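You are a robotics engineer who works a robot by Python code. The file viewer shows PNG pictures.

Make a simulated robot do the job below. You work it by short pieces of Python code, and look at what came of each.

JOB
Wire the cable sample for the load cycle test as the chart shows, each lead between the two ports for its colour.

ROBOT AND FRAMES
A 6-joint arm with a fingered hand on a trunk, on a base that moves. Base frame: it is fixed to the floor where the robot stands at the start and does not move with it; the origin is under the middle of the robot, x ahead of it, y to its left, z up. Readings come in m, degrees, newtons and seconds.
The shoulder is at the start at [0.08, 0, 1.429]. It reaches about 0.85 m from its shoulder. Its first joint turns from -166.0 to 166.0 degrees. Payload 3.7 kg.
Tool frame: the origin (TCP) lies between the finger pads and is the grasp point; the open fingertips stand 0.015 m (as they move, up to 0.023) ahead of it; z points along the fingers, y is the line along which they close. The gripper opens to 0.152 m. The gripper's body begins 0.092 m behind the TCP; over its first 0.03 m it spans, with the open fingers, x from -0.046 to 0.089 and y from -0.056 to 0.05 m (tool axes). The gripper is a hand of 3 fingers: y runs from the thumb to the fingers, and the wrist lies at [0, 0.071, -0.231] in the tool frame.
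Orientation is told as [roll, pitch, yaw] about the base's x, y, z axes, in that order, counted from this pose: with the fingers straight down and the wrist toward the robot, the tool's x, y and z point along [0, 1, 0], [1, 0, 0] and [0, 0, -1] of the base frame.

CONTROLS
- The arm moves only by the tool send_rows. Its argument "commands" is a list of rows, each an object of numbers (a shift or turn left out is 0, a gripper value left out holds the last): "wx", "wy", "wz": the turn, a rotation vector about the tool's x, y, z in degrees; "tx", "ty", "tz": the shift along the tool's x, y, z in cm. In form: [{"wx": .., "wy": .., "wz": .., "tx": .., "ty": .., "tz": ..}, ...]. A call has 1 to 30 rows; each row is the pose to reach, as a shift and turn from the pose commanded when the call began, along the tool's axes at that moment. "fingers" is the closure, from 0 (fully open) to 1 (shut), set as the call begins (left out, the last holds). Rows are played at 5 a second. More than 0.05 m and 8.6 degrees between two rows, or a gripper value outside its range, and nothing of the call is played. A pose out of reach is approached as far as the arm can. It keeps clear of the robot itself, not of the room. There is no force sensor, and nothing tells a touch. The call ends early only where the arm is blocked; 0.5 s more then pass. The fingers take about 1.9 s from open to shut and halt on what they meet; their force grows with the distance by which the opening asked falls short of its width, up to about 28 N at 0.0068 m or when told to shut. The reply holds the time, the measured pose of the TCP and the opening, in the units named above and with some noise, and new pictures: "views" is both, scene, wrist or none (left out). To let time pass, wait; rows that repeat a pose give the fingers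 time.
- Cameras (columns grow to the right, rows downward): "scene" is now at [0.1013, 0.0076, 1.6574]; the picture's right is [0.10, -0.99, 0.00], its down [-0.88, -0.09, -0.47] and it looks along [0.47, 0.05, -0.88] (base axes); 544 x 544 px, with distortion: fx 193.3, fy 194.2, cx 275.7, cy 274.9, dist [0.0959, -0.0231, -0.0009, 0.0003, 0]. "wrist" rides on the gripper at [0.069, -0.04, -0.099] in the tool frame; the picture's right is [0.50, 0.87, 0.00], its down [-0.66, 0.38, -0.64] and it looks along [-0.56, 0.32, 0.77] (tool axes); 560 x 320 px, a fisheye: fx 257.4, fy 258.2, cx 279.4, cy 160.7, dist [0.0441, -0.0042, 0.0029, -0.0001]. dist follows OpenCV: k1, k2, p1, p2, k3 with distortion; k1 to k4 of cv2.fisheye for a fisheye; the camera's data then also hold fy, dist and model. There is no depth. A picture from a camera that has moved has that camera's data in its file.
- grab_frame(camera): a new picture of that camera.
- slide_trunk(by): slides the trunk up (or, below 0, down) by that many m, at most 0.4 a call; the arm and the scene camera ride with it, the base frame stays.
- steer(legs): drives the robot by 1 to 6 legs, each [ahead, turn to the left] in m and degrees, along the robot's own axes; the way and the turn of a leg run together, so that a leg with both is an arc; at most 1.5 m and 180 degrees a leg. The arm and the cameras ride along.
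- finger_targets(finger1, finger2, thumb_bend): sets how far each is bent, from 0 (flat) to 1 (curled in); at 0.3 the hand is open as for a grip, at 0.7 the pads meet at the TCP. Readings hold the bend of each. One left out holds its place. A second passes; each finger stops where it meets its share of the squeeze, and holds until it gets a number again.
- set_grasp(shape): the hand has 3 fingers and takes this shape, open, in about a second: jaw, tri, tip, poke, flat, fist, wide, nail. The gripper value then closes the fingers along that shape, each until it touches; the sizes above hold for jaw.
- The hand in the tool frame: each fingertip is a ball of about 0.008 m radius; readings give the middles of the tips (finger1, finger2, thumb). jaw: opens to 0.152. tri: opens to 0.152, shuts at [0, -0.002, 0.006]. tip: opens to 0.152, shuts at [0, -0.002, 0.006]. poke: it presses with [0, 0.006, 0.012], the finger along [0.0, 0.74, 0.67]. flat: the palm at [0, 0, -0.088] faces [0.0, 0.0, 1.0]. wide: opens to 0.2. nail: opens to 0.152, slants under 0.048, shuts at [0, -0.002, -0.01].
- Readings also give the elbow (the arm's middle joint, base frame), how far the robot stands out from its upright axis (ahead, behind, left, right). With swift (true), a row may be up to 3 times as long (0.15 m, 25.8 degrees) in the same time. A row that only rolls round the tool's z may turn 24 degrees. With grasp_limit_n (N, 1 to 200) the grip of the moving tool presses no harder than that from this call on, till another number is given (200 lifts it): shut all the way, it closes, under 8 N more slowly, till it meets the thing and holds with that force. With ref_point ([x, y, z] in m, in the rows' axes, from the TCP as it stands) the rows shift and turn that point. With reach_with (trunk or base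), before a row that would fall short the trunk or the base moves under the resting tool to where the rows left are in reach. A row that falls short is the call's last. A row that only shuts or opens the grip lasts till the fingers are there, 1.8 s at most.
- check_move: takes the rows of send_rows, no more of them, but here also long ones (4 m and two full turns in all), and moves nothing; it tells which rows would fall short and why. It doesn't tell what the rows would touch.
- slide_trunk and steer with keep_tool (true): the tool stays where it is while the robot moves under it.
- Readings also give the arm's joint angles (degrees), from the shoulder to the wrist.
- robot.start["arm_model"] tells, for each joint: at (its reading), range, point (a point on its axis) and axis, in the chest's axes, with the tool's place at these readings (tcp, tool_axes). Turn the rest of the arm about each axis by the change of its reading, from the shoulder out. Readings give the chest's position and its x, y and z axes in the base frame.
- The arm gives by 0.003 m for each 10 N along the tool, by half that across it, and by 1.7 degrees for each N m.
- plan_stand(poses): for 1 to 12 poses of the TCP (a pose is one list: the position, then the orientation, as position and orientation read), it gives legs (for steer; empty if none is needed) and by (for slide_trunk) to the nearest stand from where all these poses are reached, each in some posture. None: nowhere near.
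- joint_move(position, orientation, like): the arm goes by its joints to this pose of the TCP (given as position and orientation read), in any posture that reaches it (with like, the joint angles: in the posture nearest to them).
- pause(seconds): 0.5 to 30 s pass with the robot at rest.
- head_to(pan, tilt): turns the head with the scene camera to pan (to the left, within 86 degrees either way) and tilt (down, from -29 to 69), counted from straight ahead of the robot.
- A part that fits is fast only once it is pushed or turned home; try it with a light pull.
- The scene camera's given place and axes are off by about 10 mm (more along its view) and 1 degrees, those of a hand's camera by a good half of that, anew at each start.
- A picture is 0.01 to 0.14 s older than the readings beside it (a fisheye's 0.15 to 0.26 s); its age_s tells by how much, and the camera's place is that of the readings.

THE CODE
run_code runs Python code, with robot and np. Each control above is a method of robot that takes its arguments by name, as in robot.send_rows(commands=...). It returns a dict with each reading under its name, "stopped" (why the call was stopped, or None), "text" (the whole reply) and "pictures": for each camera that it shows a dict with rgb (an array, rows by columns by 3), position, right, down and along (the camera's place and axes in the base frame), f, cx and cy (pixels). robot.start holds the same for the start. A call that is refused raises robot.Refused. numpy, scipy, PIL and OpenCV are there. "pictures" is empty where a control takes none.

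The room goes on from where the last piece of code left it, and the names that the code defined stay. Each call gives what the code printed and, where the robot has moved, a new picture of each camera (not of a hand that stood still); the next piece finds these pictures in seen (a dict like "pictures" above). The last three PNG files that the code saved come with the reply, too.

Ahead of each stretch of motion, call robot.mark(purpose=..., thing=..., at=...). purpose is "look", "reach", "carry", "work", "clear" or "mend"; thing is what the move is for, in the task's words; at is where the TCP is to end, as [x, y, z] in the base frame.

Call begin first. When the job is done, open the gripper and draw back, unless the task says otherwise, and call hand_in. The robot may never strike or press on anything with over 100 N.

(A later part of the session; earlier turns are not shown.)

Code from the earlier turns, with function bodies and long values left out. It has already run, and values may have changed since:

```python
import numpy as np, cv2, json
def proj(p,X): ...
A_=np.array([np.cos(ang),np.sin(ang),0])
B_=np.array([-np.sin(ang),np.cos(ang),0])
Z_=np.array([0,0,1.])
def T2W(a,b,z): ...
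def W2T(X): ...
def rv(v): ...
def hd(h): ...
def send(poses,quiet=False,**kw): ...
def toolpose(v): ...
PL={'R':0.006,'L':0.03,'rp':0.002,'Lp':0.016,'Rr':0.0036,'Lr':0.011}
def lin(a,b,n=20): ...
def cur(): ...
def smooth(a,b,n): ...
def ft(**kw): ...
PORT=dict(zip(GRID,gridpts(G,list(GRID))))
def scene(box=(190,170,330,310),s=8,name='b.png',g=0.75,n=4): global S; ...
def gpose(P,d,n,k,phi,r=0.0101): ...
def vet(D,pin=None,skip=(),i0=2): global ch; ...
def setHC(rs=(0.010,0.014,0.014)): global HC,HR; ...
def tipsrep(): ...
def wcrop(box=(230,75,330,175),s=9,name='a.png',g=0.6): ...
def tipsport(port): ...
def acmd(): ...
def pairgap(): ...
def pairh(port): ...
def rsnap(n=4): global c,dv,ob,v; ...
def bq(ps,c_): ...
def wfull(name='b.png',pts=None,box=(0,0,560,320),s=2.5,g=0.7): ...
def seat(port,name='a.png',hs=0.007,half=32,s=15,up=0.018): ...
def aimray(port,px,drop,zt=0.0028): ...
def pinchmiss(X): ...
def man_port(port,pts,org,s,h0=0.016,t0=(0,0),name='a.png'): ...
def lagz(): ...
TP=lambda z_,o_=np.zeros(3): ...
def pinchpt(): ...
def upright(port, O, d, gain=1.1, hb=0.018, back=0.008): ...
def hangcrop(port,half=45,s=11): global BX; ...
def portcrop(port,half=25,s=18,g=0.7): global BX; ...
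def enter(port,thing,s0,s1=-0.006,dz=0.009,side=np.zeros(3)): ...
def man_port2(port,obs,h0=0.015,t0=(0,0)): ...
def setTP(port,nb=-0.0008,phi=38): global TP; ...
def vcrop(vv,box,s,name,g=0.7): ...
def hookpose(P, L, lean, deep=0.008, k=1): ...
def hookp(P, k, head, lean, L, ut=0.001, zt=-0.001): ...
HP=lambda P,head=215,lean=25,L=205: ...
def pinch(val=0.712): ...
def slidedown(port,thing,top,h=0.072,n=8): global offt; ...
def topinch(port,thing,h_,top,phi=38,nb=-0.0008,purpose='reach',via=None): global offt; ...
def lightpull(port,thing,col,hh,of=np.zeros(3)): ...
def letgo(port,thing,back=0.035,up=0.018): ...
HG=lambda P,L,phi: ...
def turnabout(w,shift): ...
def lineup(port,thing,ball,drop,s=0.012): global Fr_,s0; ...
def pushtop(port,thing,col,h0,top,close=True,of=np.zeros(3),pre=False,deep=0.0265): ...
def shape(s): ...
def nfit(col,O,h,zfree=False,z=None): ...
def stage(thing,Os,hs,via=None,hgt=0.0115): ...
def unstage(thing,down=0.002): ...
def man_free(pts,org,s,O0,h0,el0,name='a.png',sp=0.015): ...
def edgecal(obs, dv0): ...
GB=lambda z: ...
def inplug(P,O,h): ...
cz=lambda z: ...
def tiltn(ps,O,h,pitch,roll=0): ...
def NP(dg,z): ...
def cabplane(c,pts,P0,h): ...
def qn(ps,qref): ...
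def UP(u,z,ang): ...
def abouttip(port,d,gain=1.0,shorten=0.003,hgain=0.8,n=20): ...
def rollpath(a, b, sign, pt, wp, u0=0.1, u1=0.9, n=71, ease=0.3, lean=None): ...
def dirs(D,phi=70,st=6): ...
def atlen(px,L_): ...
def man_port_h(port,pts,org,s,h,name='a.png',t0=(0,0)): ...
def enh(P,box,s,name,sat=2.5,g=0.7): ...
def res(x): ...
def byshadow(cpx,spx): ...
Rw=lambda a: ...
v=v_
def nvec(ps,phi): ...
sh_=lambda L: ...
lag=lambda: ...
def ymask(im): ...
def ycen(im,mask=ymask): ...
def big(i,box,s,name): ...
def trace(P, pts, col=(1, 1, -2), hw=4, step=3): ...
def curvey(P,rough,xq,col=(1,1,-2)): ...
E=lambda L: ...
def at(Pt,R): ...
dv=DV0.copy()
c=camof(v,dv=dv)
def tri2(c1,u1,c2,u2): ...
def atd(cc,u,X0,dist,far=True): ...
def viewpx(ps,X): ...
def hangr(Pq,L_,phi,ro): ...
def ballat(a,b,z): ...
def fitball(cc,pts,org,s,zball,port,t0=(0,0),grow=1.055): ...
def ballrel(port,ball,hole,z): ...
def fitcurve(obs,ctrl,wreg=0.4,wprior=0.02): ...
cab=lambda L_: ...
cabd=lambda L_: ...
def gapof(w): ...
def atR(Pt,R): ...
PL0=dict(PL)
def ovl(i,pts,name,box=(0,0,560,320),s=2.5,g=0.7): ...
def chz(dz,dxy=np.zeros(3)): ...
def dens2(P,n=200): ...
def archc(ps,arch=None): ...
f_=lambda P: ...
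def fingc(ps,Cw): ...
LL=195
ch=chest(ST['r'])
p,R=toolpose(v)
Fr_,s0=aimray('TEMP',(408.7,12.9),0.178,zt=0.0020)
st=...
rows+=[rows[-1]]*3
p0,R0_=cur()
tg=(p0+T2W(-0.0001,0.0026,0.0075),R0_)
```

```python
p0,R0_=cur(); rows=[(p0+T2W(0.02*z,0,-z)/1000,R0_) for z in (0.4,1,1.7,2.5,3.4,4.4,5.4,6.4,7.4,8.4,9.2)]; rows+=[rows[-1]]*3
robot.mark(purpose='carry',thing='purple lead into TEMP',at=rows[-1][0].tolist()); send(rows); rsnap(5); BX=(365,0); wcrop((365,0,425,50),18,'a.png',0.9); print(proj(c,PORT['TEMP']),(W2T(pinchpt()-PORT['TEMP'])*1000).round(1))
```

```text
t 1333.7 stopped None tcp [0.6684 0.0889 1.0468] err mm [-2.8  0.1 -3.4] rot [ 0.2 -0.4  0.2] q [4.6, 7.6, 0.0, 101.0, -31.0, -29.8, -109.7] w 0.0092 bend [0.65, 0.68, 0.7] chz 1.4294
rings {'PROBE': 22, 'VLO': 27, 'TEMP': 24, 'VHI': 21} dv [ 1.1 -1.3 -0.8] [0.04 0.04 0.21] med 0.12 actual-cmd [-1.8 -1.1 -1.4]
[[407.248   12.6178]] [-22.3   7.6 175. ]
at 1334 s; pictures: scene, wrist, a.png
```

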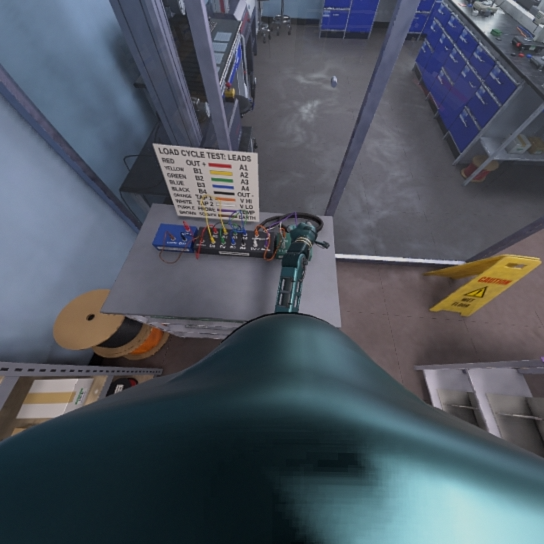

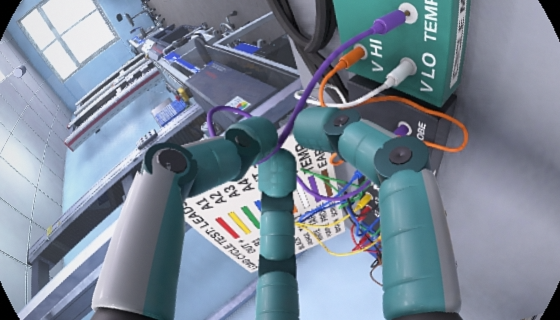

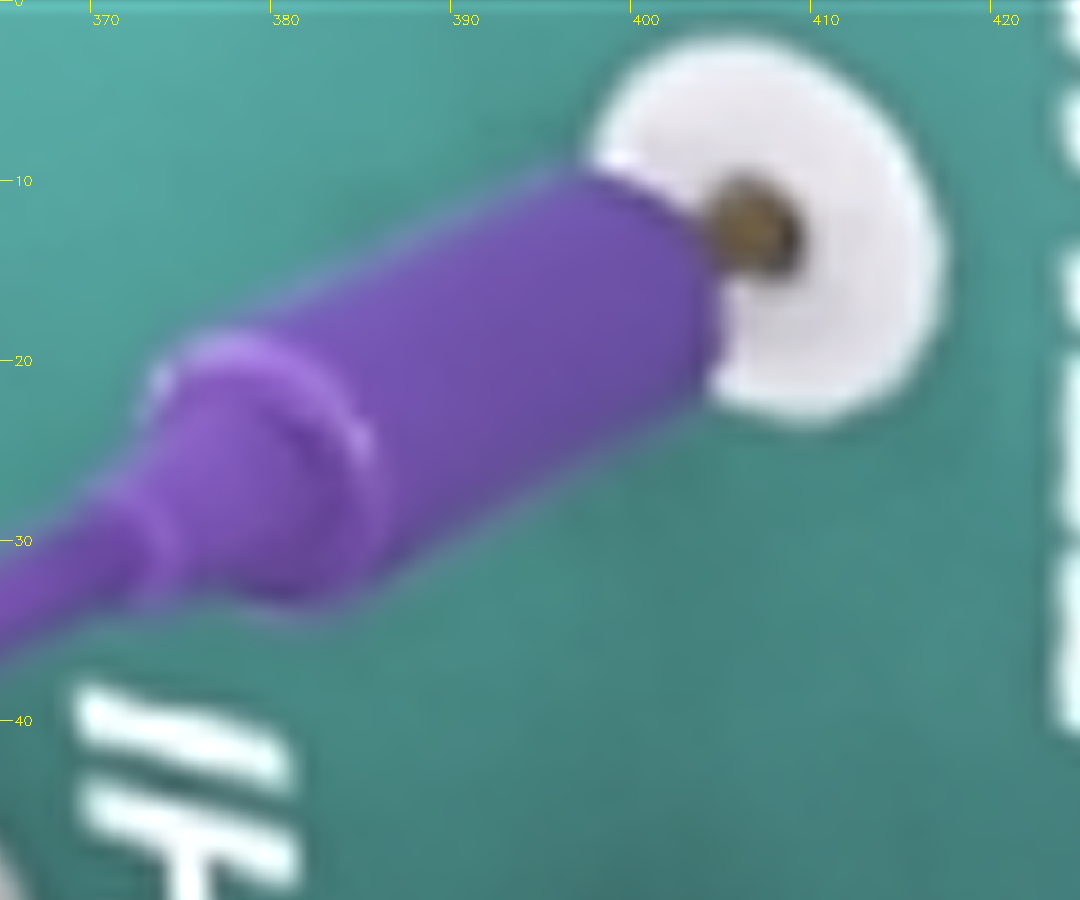

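```python
PL['R']=PL0['R']*1.055
O,d=man_port('TEMP',{'side':[(330,285),(480,200),(450,545),(620,448)],'front':[(590,163),(660,197),(712,260),(728,340)],'back':[(142,410),(165,360),(240,330),(330,370),(390,490),(320,618)]},BX,18,0.014,(5,-5))
PL.update(PL0); print((W2T(O-PORT['TEMP'])*1000).round(1),np.degrees(W2T(d)[:2]).round(1))
wfull('b.png',None,(180,0,480,230),4,0.8); scene((240,190,340,290),10,'c.png',0.75,5)
```

```text
manfit [14.4  1.3 -2.4  0.  -0.2] sd [0.9 0.8 0.6 0.4 0.3] rms 0.19
[ 0.4 -0.7 14.4] [-1.3  2.4]
at 1334 s; pictures: a.png, b.png, c.png
```

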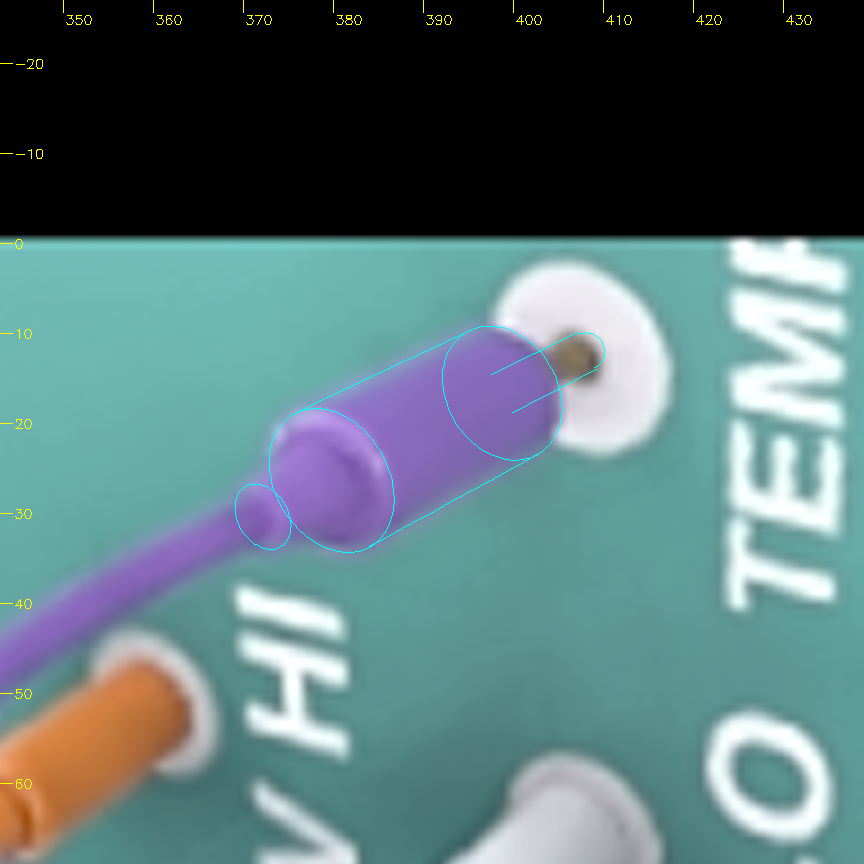

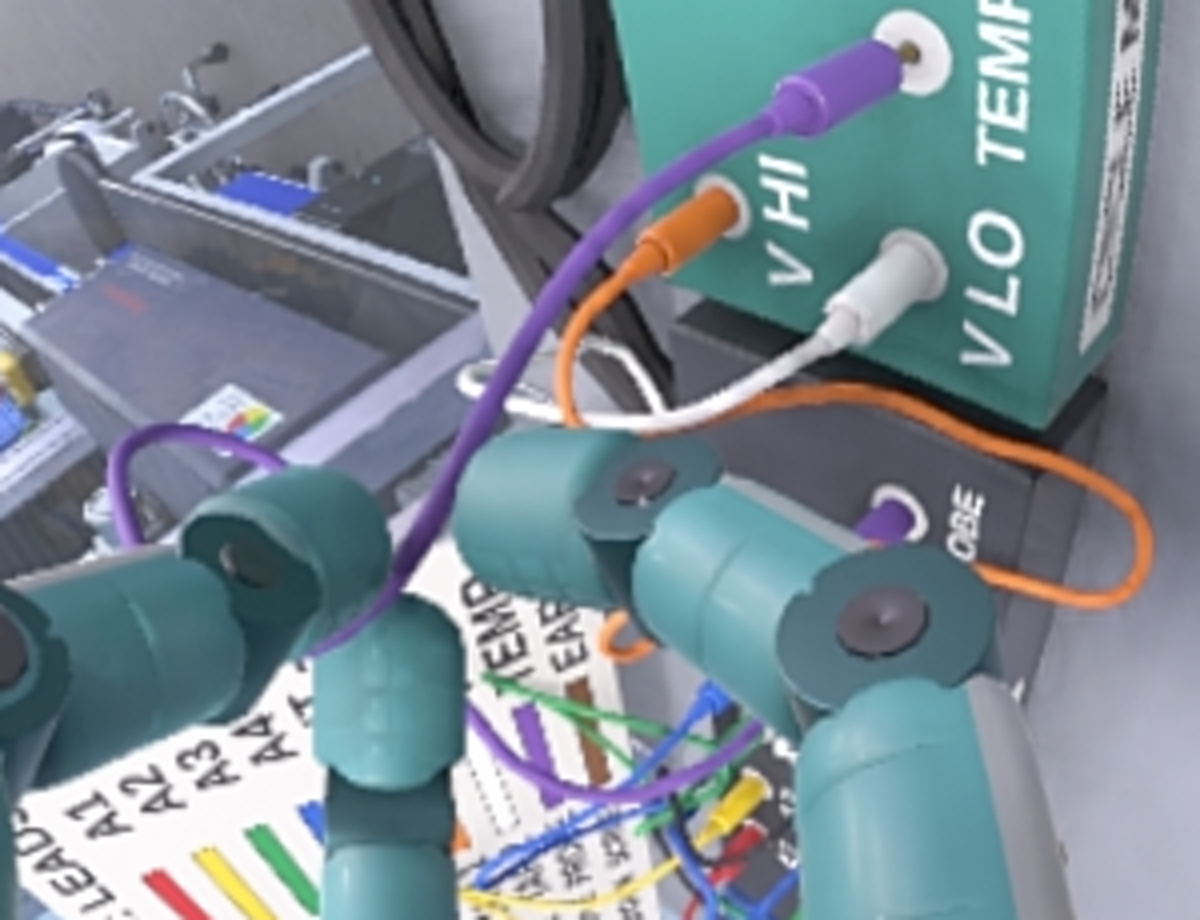

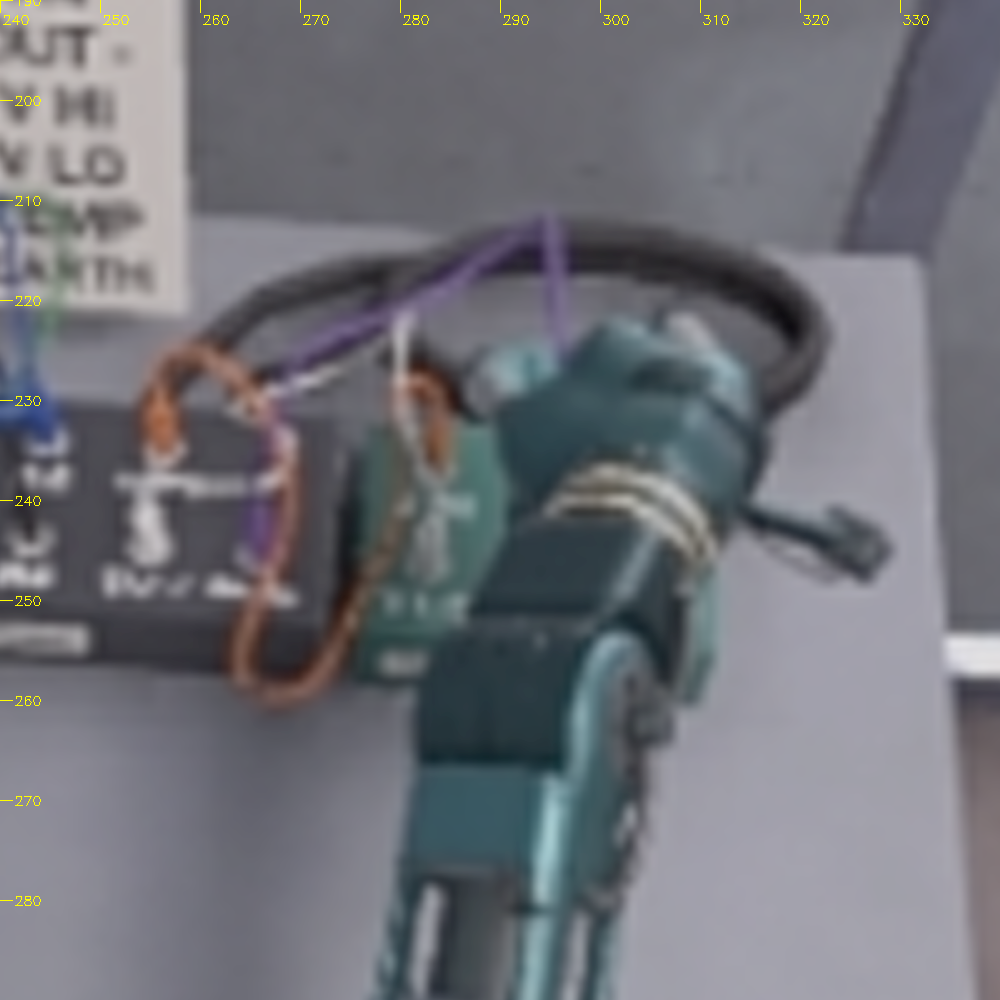

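```python
setHC((0.018,0.018,0.018)); wl=np.array([PORT['VLO']+z*Z_+max(0,z-0.045)**2*8*A_ for z in np.linspace(0,0.11,30)]); ol=np.array([PORT['VHI']+z*Z_ for z in np.linspace(0,0.09,30)])
for L_ in (190,195,200,205):
    out=[]
    for z in (0.12,0.08,0.055,0.038):
        ps=gpose(PORT['TEMP']+z*Z_,-Z_,hd(L_),1,38,0.0105); out.append((archc(ps,wl),archc(ps,ol)[0],bq(ps,ch)))
    print(L_,out)
```

```text
190 [((41, 6), 69, (59, [88, -47, -112])), ((23, 8), 60, (67, [80, -40, -105])), ((16, 8), 59, (72, [75, -35, -99])), ((14, 8), 59, (68, [70, -33, -94]))]
195 [((42, 6), 70, (52, [88, -44, -120])), ((25, 8), 63, (57, [80, -36, -115])), ((18, 8), 62, (62, [75, -31, -110])), ((16, 8), 62, (66, [70, -28, -106]))]
200 [((43, 6), 72, (42, [88, -41, -130])), ((27, 8), 65, (45, [80, -33, -127])), ((20, 8), 65, (48, [74, -28, -124])), ((17, 8), 65, (52, [70, -24, -120]))]
205 [((44, 6), 73, (31, [87, -40, -141])), ((29, 8), 66, (32, [79, -32, -140])), ((22, 8), 66, (33, [73, -26, -139])), ((20, 8), 66, (34, [69, -22, -138]))]
at 1334 s; pictures: none, as the robot has not moved
```

```python
top=T2W(0.001,-0.002,0)
slidedown('TEMP','purple plug',top,h=0.082,n=11); wfull('b.png',None,(150,30,420,230),4.5,0.8)
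```

```text
q end [   5.   18.    0.   80.  -27.  -36. -115.] margin 45.9 min|q6| 31.0 {'table': (108, 0, 9), 'box': (55, 0, 9), 'chart': (193, 8, 9), 'plugs': (45, 6, 9)}
t 1336.8 stopped None tcp [0.6903 0.0801 0.9542] err mm [-3.4  1.1 -2.9] rot [-0.  -0.5  0.4] q [5.2, 17.5, 0.0, 79.7, -26.9, -34.7, -114.8] w 0.0217 bend [0.65, 0.65, 0.64] chz 1.4294
rings {'B4': 17, 'TAP2': 15, 'PROBE': 27, 'TEMP': 29, 'A4': 7, 'TAP1': 18, 'VHI': 15} dv [ 1.4 -2.   1.7] [0.26 0.   0.26] med 0.15 actual-cmd [-1.3 -0.6 -0.7]
(285, 30) port px [334.8  68.6]
at 1337 s; pictures: scene, wrist, a.png, b.png
```

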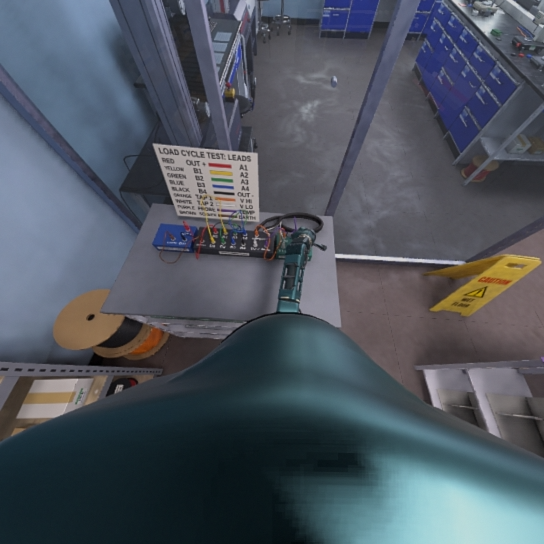

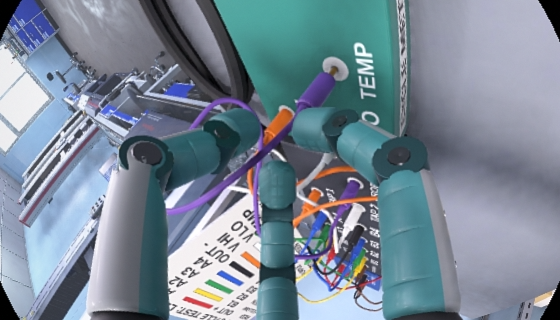

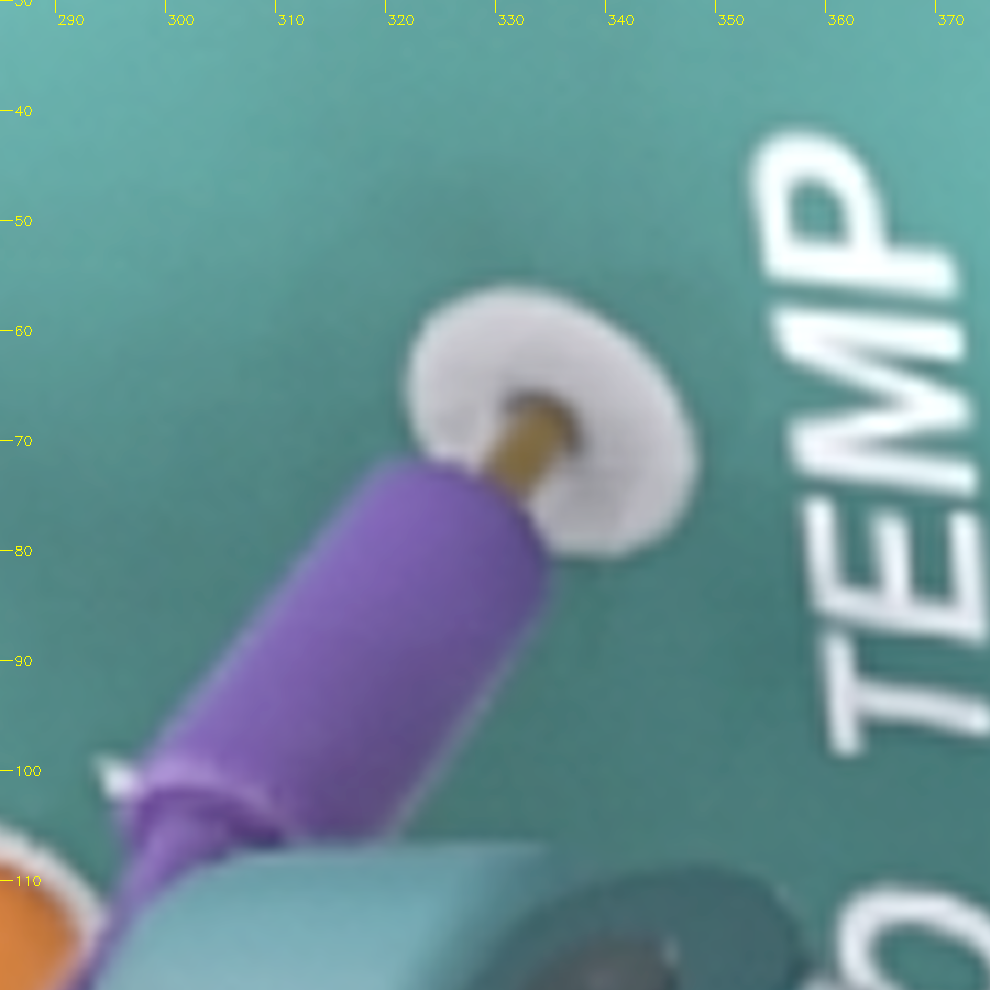

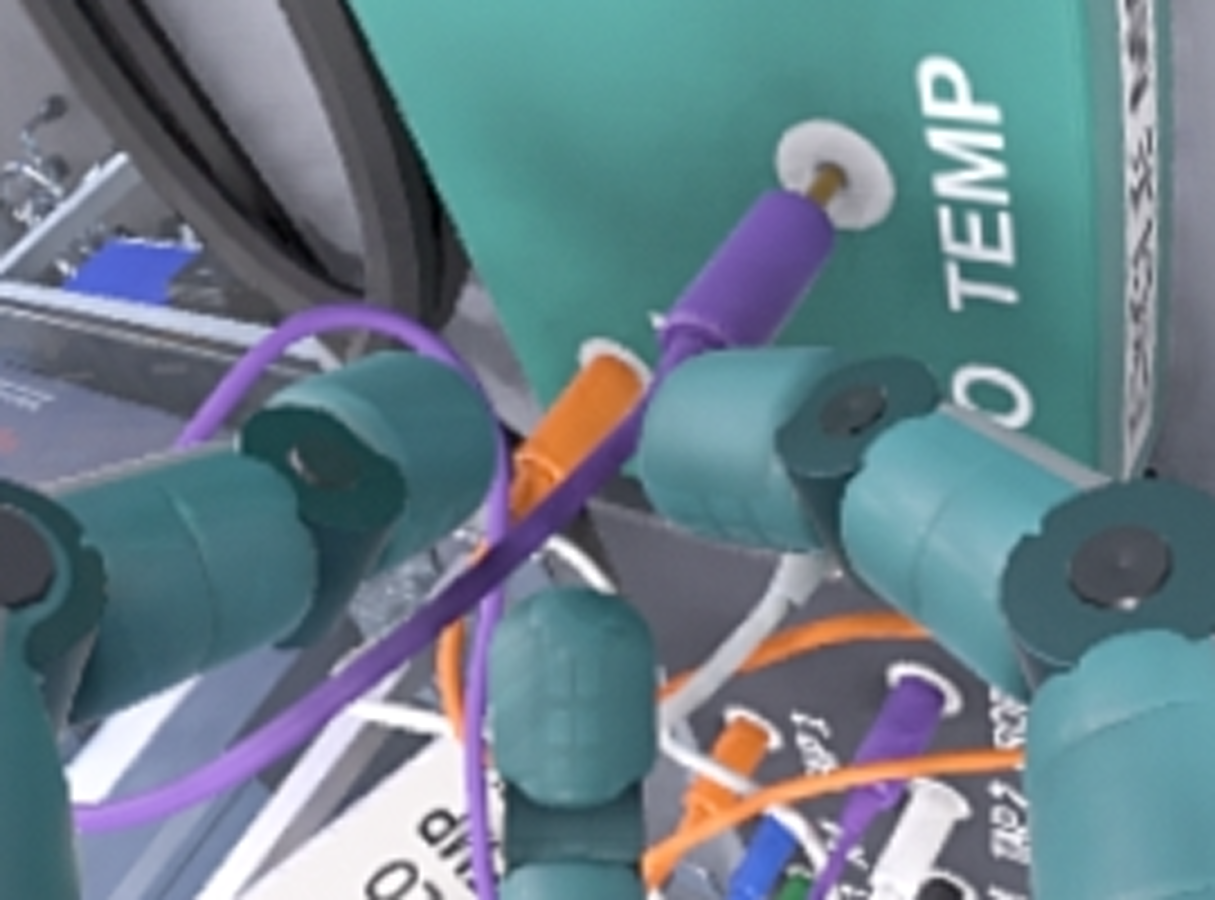

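```python
PL['R']=PL0['R']*1.055
O,d=man_port('TEMP',{'side':[(190,700),(320,525),(420,790),(520,645)],'front':[(400,460),(470,472),(530,520),(551,575)],'back':[(130,800),(190,760),(255,780)],'pin':[(497,443),(547,468)]},BX,11,0.014,(0,0))
PL.update(PL0)
print((W2T(O-PORT['TEMP'])*1000).round(1),np.degrees(W2T(d)[:2]).round(1))
X=O-0.0415*d; print('X',(W2T(X-PORT['TEMP'])*1000).round(1)); pinchmiss(X)
```

```text
manfit [14.2 -1.7 -0.7  0.2 -0.2] sd [0.7 0.7 0.7 0.4 0.2] rms 0.34
[-0.1 -0.3 14.2] [1.7 0.7]
X [-1.4 -0.7 55.7]
point from the pads (side,n,down) mm [-1.3  2.8 23.6] px of pads [266.9 152.1] px of point [294.9 123. ]
at 1337 s; pictures: a.png
```

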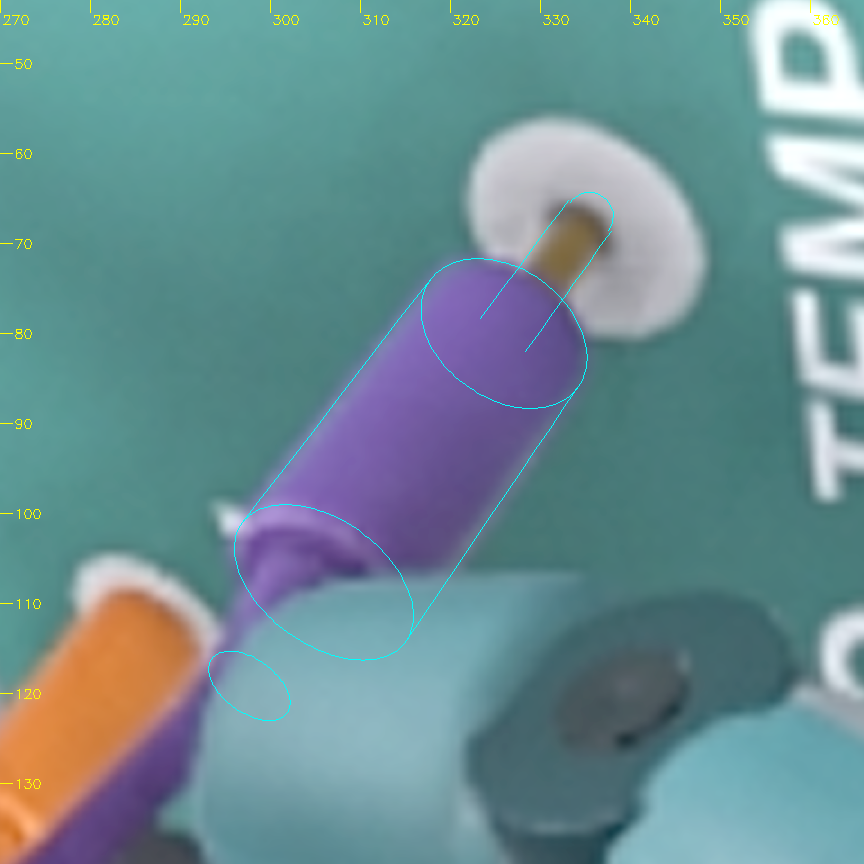

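```python
offt=acmd(); offt[2]=0.002; setTP('TEMP'); e,Fr=pinchmiss(X)
p0,R0_=cur(); tgp=p0+Fr@(e-np.array([0,-0.0025,-0.0004]))
t0=TP(0.0555); top=tgp-t0[0]; print('top',(W2T(top)*1000).round(1))
hz=0.0555+top[2]; top[2]=0; tg=TP(hz,top); print(hz); vet(lin(cur(),tg,6)+[TP(0.027,top)],i0=0)
robot.mark(purpose='reach',thing='top of purple plug in TEMP',at=tg[0].tolist()); send(smooth(cur(),tg,5)+[tg]*3,fingers=0.865); rsnap(4); pinchmiss(X); wcrop((230,85,330,185),9,'a.png',0.8)
```

```text
point from the pads (side,n,down) mm [-1.3  2.8 23.6] px of pads [266.9 152.1] px of point [294.9 123. ]
top [-3.  -1.3  2.4]
0.057932407645728164
q end [   5.   18.    0.   67.  -38.  -25. -102.] margin 57.2 min|q6| 25.0 {'table': (53, 0, 6), 'box': (0, 0, 6), 'chart': (193, 8, 0), 'plugs': (12, 8, 6)}
t 1338.5 stopped None tcp [0.6865 0.0794 0.9291] err mm [-1.9  0.5 -3.9] rot [-0.  -0.5  0.4] q [5.4, 16.9, 0.0, 75.3, -30.3, -30.2, -110.7] w 0.0217 bend [0.65, 0.65, 0.64] chz 1.4294
rings {'B4': 19, 'TAP2': 10, 'PROBE': 16, 'TEMP': 33, 'A4': 6, 'TAP1': 9, 'VHI': 12} dv [ 1.1 -2.4  2. ] [0.07 0.03 0.23] med 0.19 actual-cmd [-1.3 -2.2 -1. ]
point from the pads (side,n,down) mm [-1.6 -2.9 -0.7] px of pads [266.9 152.1] px of point [264.2 154.7]
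at 1339 s; pictures: scene, wrist, a.png
```

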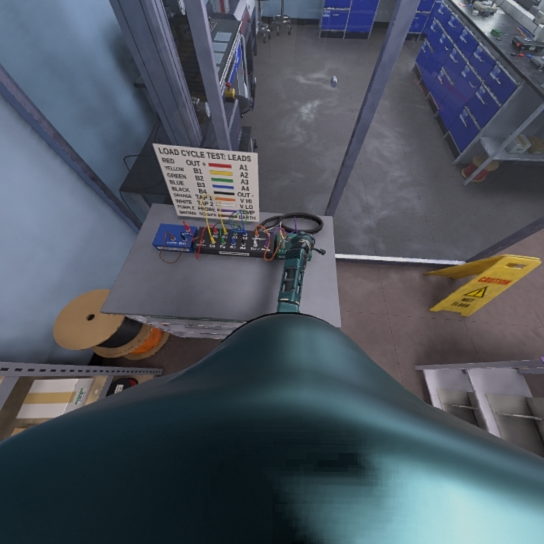

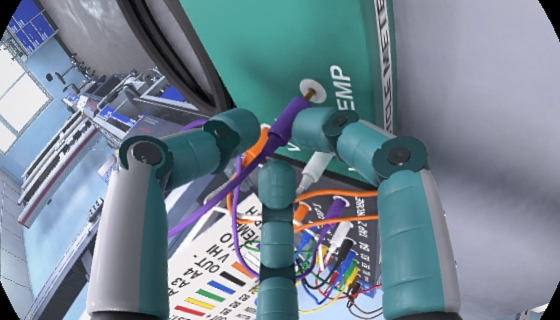

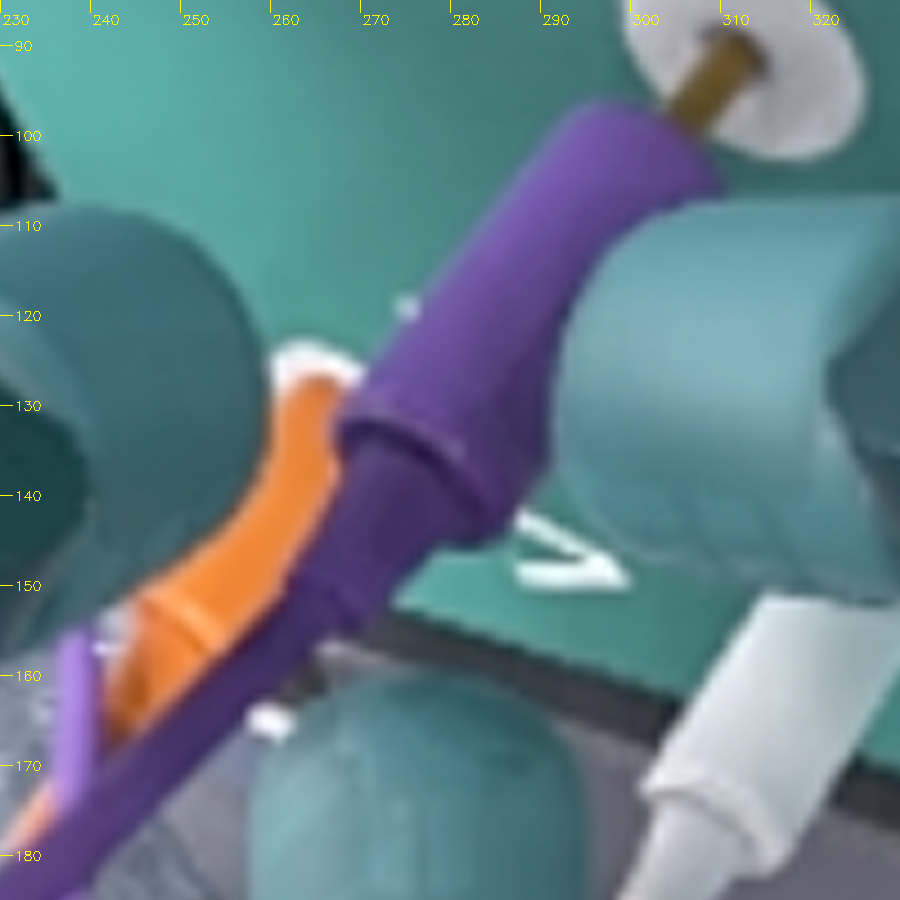

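```python
e,Fr=pinchmiss(X); sft=Fr@np.array([-0.0015,0,0]); top=top+sft; tg=TP(hz+0.0003,top)
robot.mark(purpose='work',thing='pinch top of purple plug in TEMP',at=tg[0].tolist()); send([tg]*2,quiet=True)
ft(finger2=0.705,thumb_bend=0.705); tipsrep(); rsnap(4); tipsport('TEMP'); print('gap',pairgap(),'n',W2T(hd(LL)).round(2)); wcrop((230,75,340,185),9,'a.png',0.8)
```

```text
point from the pads (side,n,down) mm [-1.6 -2.9 -0.7] px of pads [266.9 152.1] px of point [264.2 154.7]
t 1340.3 stopped None tcp [0.6857 0.0794 0.9301] err mm [-2.3 -0.9 -3.2] rot [ 0.  -0.5  0.4] q [5.3, 16.9, 0.0, 75.5, -30.3, -30.4, -110.6] w 0.0092 bend [0.65, 0.68, 0.7] chz 1.4294
tips r,z [(0.019, 0.0062), (0.0106, 0.0089), (0.009, 0.0069)]
tips [[16.8, 8.8, 6.2], [-9.1, 5.5, 8.9], [-0.2, -9.0, 6.9]] gap 17.1
rings {'B4': 20, 'TAP2': 10, 'PROBE': 18, 'TEMP': 32, 'A4': 3, 'TAP1': 13} dv [ 0.9 -1.5  3.8] [ 0.04 -0.    0.05] med 0.14 actual-cmd [-1.  -2.3  0.1]
tip centres rel port [[-25.3, -8.4, 43.8], [-8.1, 6.8, 56.7], [-5.2, -10.1, 57.9]] pair mid [-6.6 -1.6 57.3]
gap 0.017130674242422567 n [-0.97 -0.26  0.  ]
at 1340 s; pictures: scene, wrist, a.png
```

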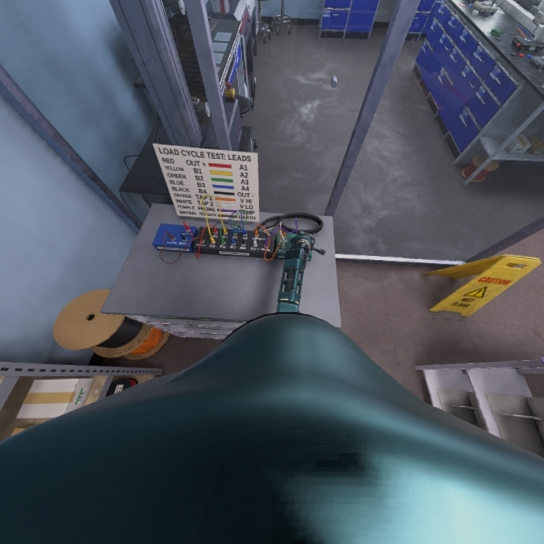

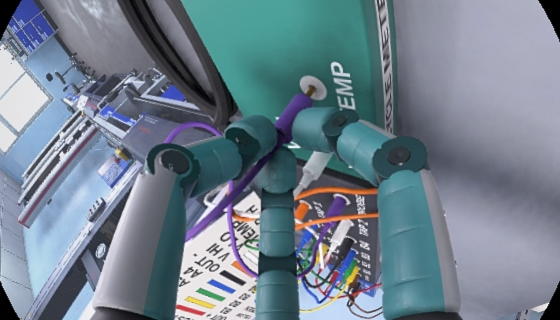

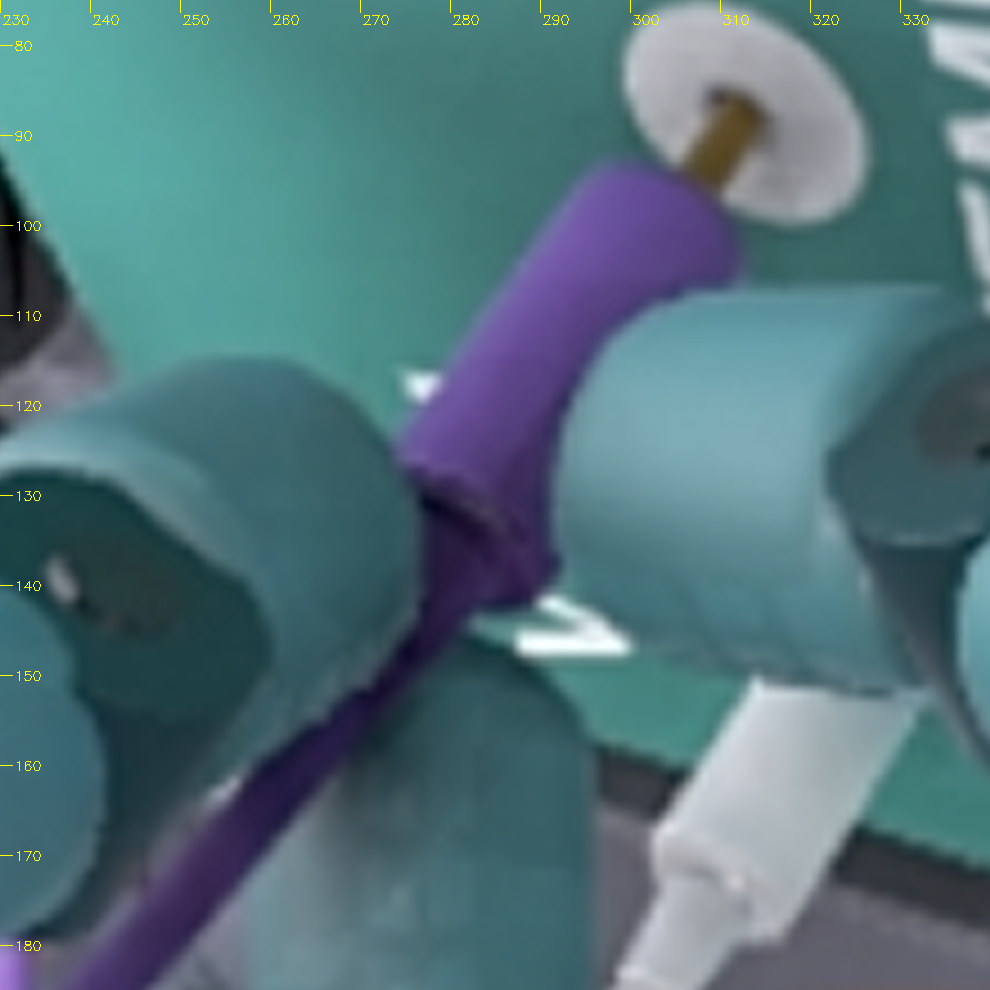

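```python
n=hd(LL); of=top+(0.002*n-T2W(-0.0066,-0.0016,0)); print((W2T(of)*1000).round(1)); offt[2]=0.0028
rows=[TP(0.0565,(2*top+of)/3),TP(0.0558,(top+2*of)/3),TP(0.0548,of),TP(0.053,of),TP(0.051,of),TP(0.049,of),TP(0.047,of)]+[TP(0.046,of)]*3
robot.mark(purpose='work',thing='press purple plug into TEMP',at=rows[-1][0].tolist()); send(rows); tipsrep(); rsnap(4); tipsport('TEMP'); print(pairh('TEMP')); wcrop((230,75,340,185),9,'a.png',0.8)
```

```text
[1.3 1.2 0. ]
t 1342.4 stopped None tcp [0.6918 0.0822 0.9224] err mm [-0.9  0.8  2.1] rot [ 0.2 -0.5  0.4] q [5.0, 18.1, 0.0, 71.8, -33.2, -28.3, -107.3] w 0.0085 bend [0.65, 0.68, 0.69] chz 1.4298
tips [[16.8, 8.8, 6.2], [-9.1, 5.5, 8.9], [0.6, -9.2, 6.1]] gap 17.8
rings {'B3': 6, 'B4': 16, 'TAP2': 8, 'PROBE': 14, 'VLO': 5, 'TEMP': 24, 'A4': 11, 'TAP1': 6} dv [ 0.8 -3.2  1.9] [0.02 0.03 0.12] med 0.2 actual-cmd [-1.2 -1.7  4.9]
tip centres rel port [[-20.7, -6.7, 35.5], [-3.6, 8.5, 48.5], [-1.4, -9.1, 50.0]] pair mid [-2.5 -0.3 49.3]
0.049257637609340765
at 1342 s; pictures: scene, wrist, a.png
```

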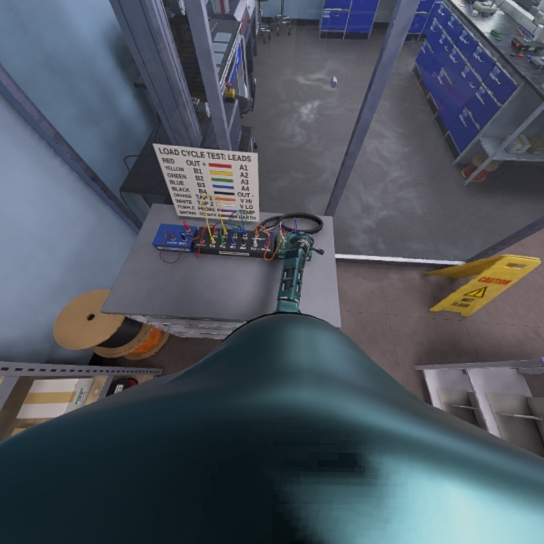

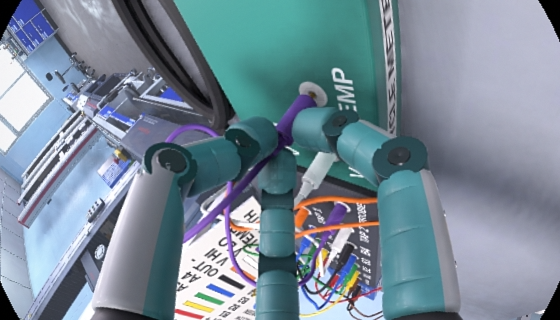

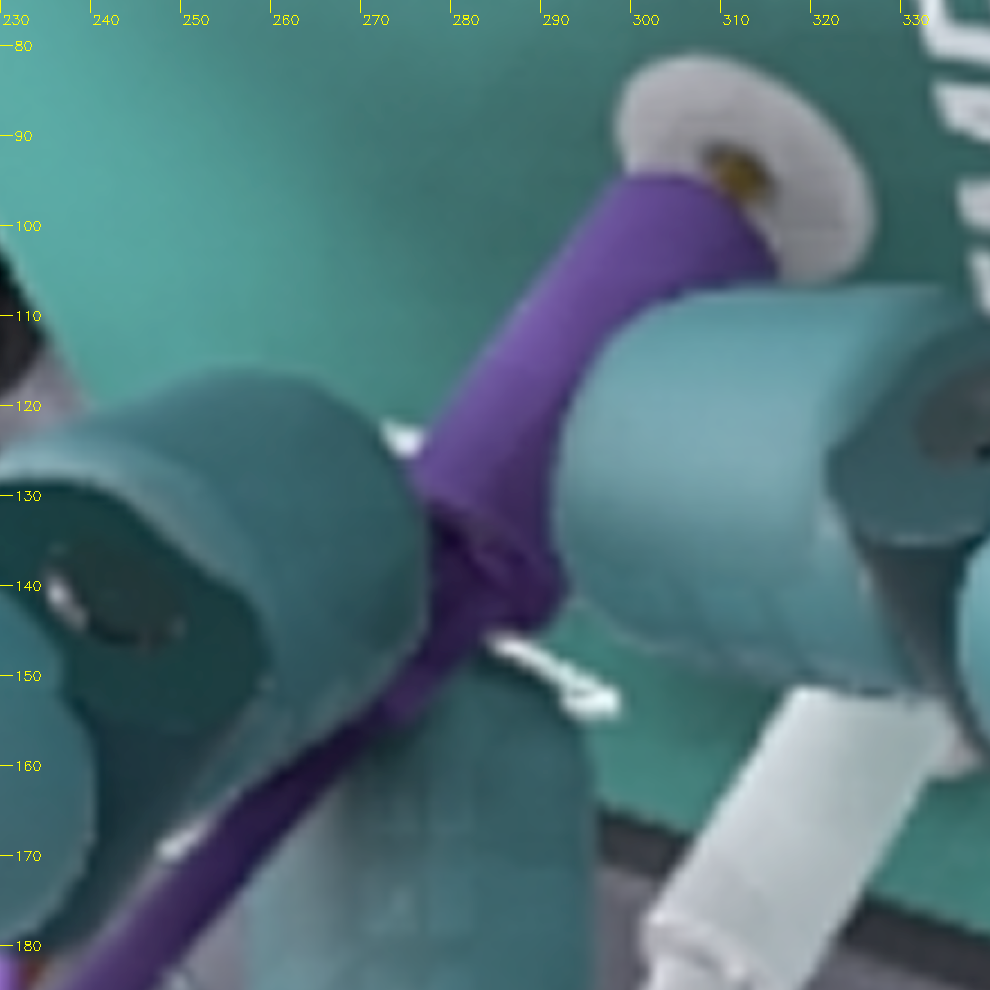

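```python
PL['R']=PL0['R']*1.055
O,d=man_port('TEMP',{'side':[(440,425),(520,310),(590,215)],'front':[(660,174),(715,190),(760,228),(778,262)],'back':[(565,595),(520,630),(470,508)]},(230,75),9,0.009,(0,0))
PL.update(PL0)
print((W2T(O-PORT['TEMP'])*1000).round(1),np.degrees(W2T(d)[:2]).round(1),'relief top',(W2T(O-0.0383*d-PORT['TEMP'])*1000).round(1))
```

```text
manfit [ 6.9 -0.2  3.9  0.1 -0.1] sd [0.4 0.7 1.  0.4 0.2] rms 0.16
[0.1 0.4 6.9] [ 0.2 -3.9] relief top [-0.1  3.1 45.1]
at 1342 s; pictures: a.png
```

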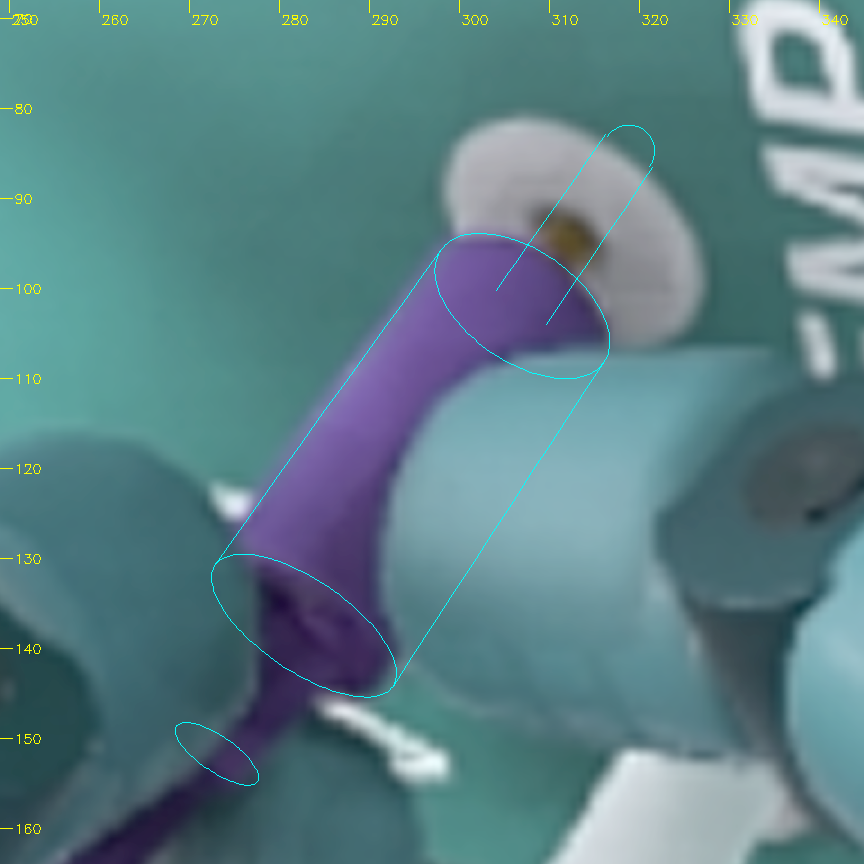

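```python
of=of-0.0005*B_
rows=[TP(z,of+k*n) for z,k in ((0.043,0.0007),(0.040,0.0011),(0.037,0.0015),(0.034,0.0018),(0.031,0.002))]; rows+=[rows[-1]]*3
robot.mark(purpose='work',thing='press purple plug into TEMP',at=rows[-1][0].tolist()); send(rows); tipsrep(); rsnap(4); tipsport('TEMP'); print(pairh('TEMP')); seat('TEMP',hs=0.0,half=45,s=10)
```

```text
t 1344.5 stopped None tcp [0.6926 0.0807 0.9027] err mm [ 1.9  0.3 -2.6] rot [ 0.3 -0.4  0.5] q [5.2, 18.7, 0.0, 66.9, -37.4, -24.8, -102.6] w 0.0103 bend [0.65, 0.67, 0.68] chz 1.4296
tips [[16.8, 8.8, 6.2], [-11.5, 5.5, 9.0], [0.3, -11.5, 4.8]] gap 21.1
rings {'B3': 7, 'B4': 15, 'TAP2': 5, 'PROBE': 6, 'VLO': 27, 'TEMP': 13, 'A4': 6, 'TAP1': 3} dv [ 1.5 -1.8  2.6] [ 0.21 -0.05  0.18] med 0.16 actual-cmd [ 2.7 -1.5 -0.3]
tip centres rel port [[-18.8, -7.5, 15.4], [-0.3, 9.2, 29.5], [1.3, -11.7, 31.7]] pair mid [ 0.5 -1.2 30.6]
0.03056485523609087
at 1345 s; pictures: scene, wrist, a.png
```

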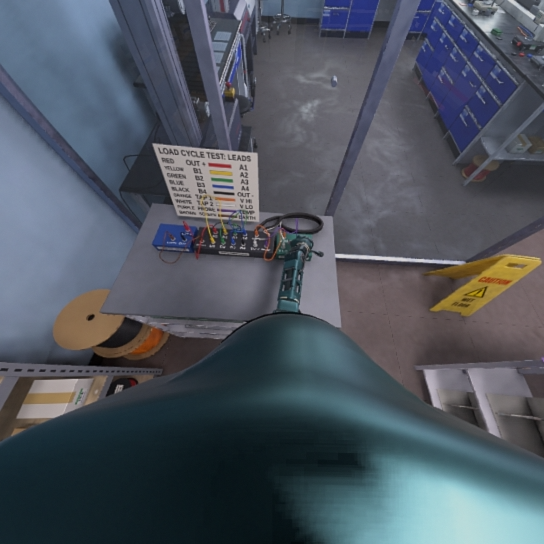

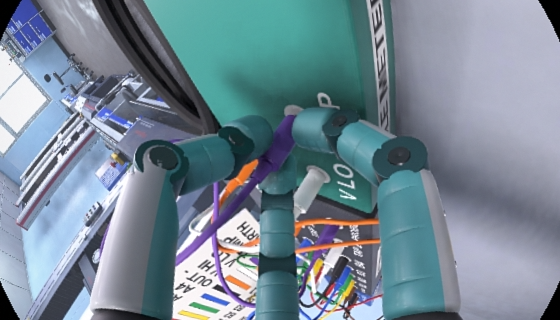

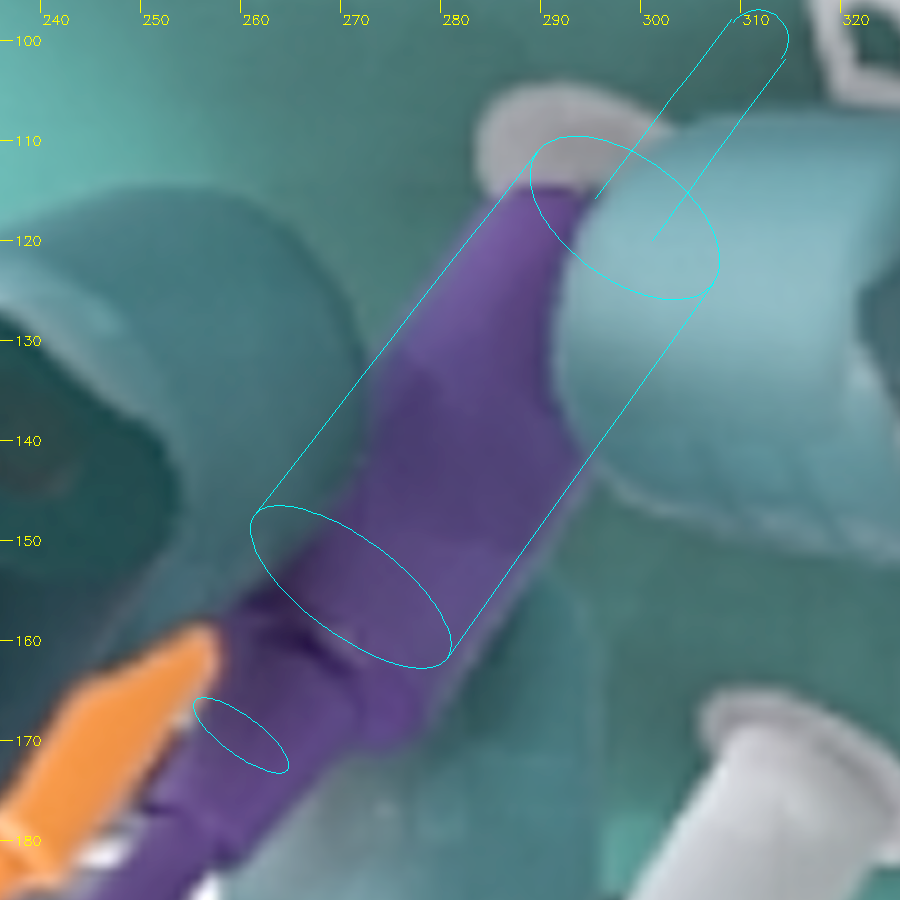

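```python
p0,R0_=cur(); tg=TP(0.0475,of+0.001*n)
robot.mark(purpose='mend',thing='top of purple plug in TEMP',at=tg[0].tolist()); send([cur()]*2+smooth(cur(),tg,5)+[tg]*3,fingers=0.86); tipsrep(); rsnap(5); wcrop((230,75,340,185),9,'a.png',0.7)
for i in (481,482): big(i,(230,75,340,185),9,'b.png' if i==481 else 'c.png')
```

```text
t 1347.5 stopped None tcp [0.6892 0.08   0.9194] err mm [-2.5 -0.6 -2.4] rot [0.  0.  0.4] q [5.1, 17.9, 0.0, 71.5, -33.1, -28.2, -107.6] w 0.0215 bend [0.65, 0.64, 0.65] chz 1.4298
tips [[16.8, 8.8, 6.2], [-17.2, 10.2, 6.4], [-0.3, -19.4, 5.3]] gap 34.1
rings {'B3': 8, 'B4': 17, 'TAP2': 8, 'PROBE': 11, 'VLO': 19, 'TEMP': 18, 'A4': 8, 'TAP1': 10, 'VHI': 5} dv [ 2.3 -2.2  1. ] [ 0.09 -0.02  0.19] med 0.15 actual-cmd [-1.4 -2.6 -1.1]
at 1348 s; pictures: scene, wrist, a.png, b.png, c.png
```

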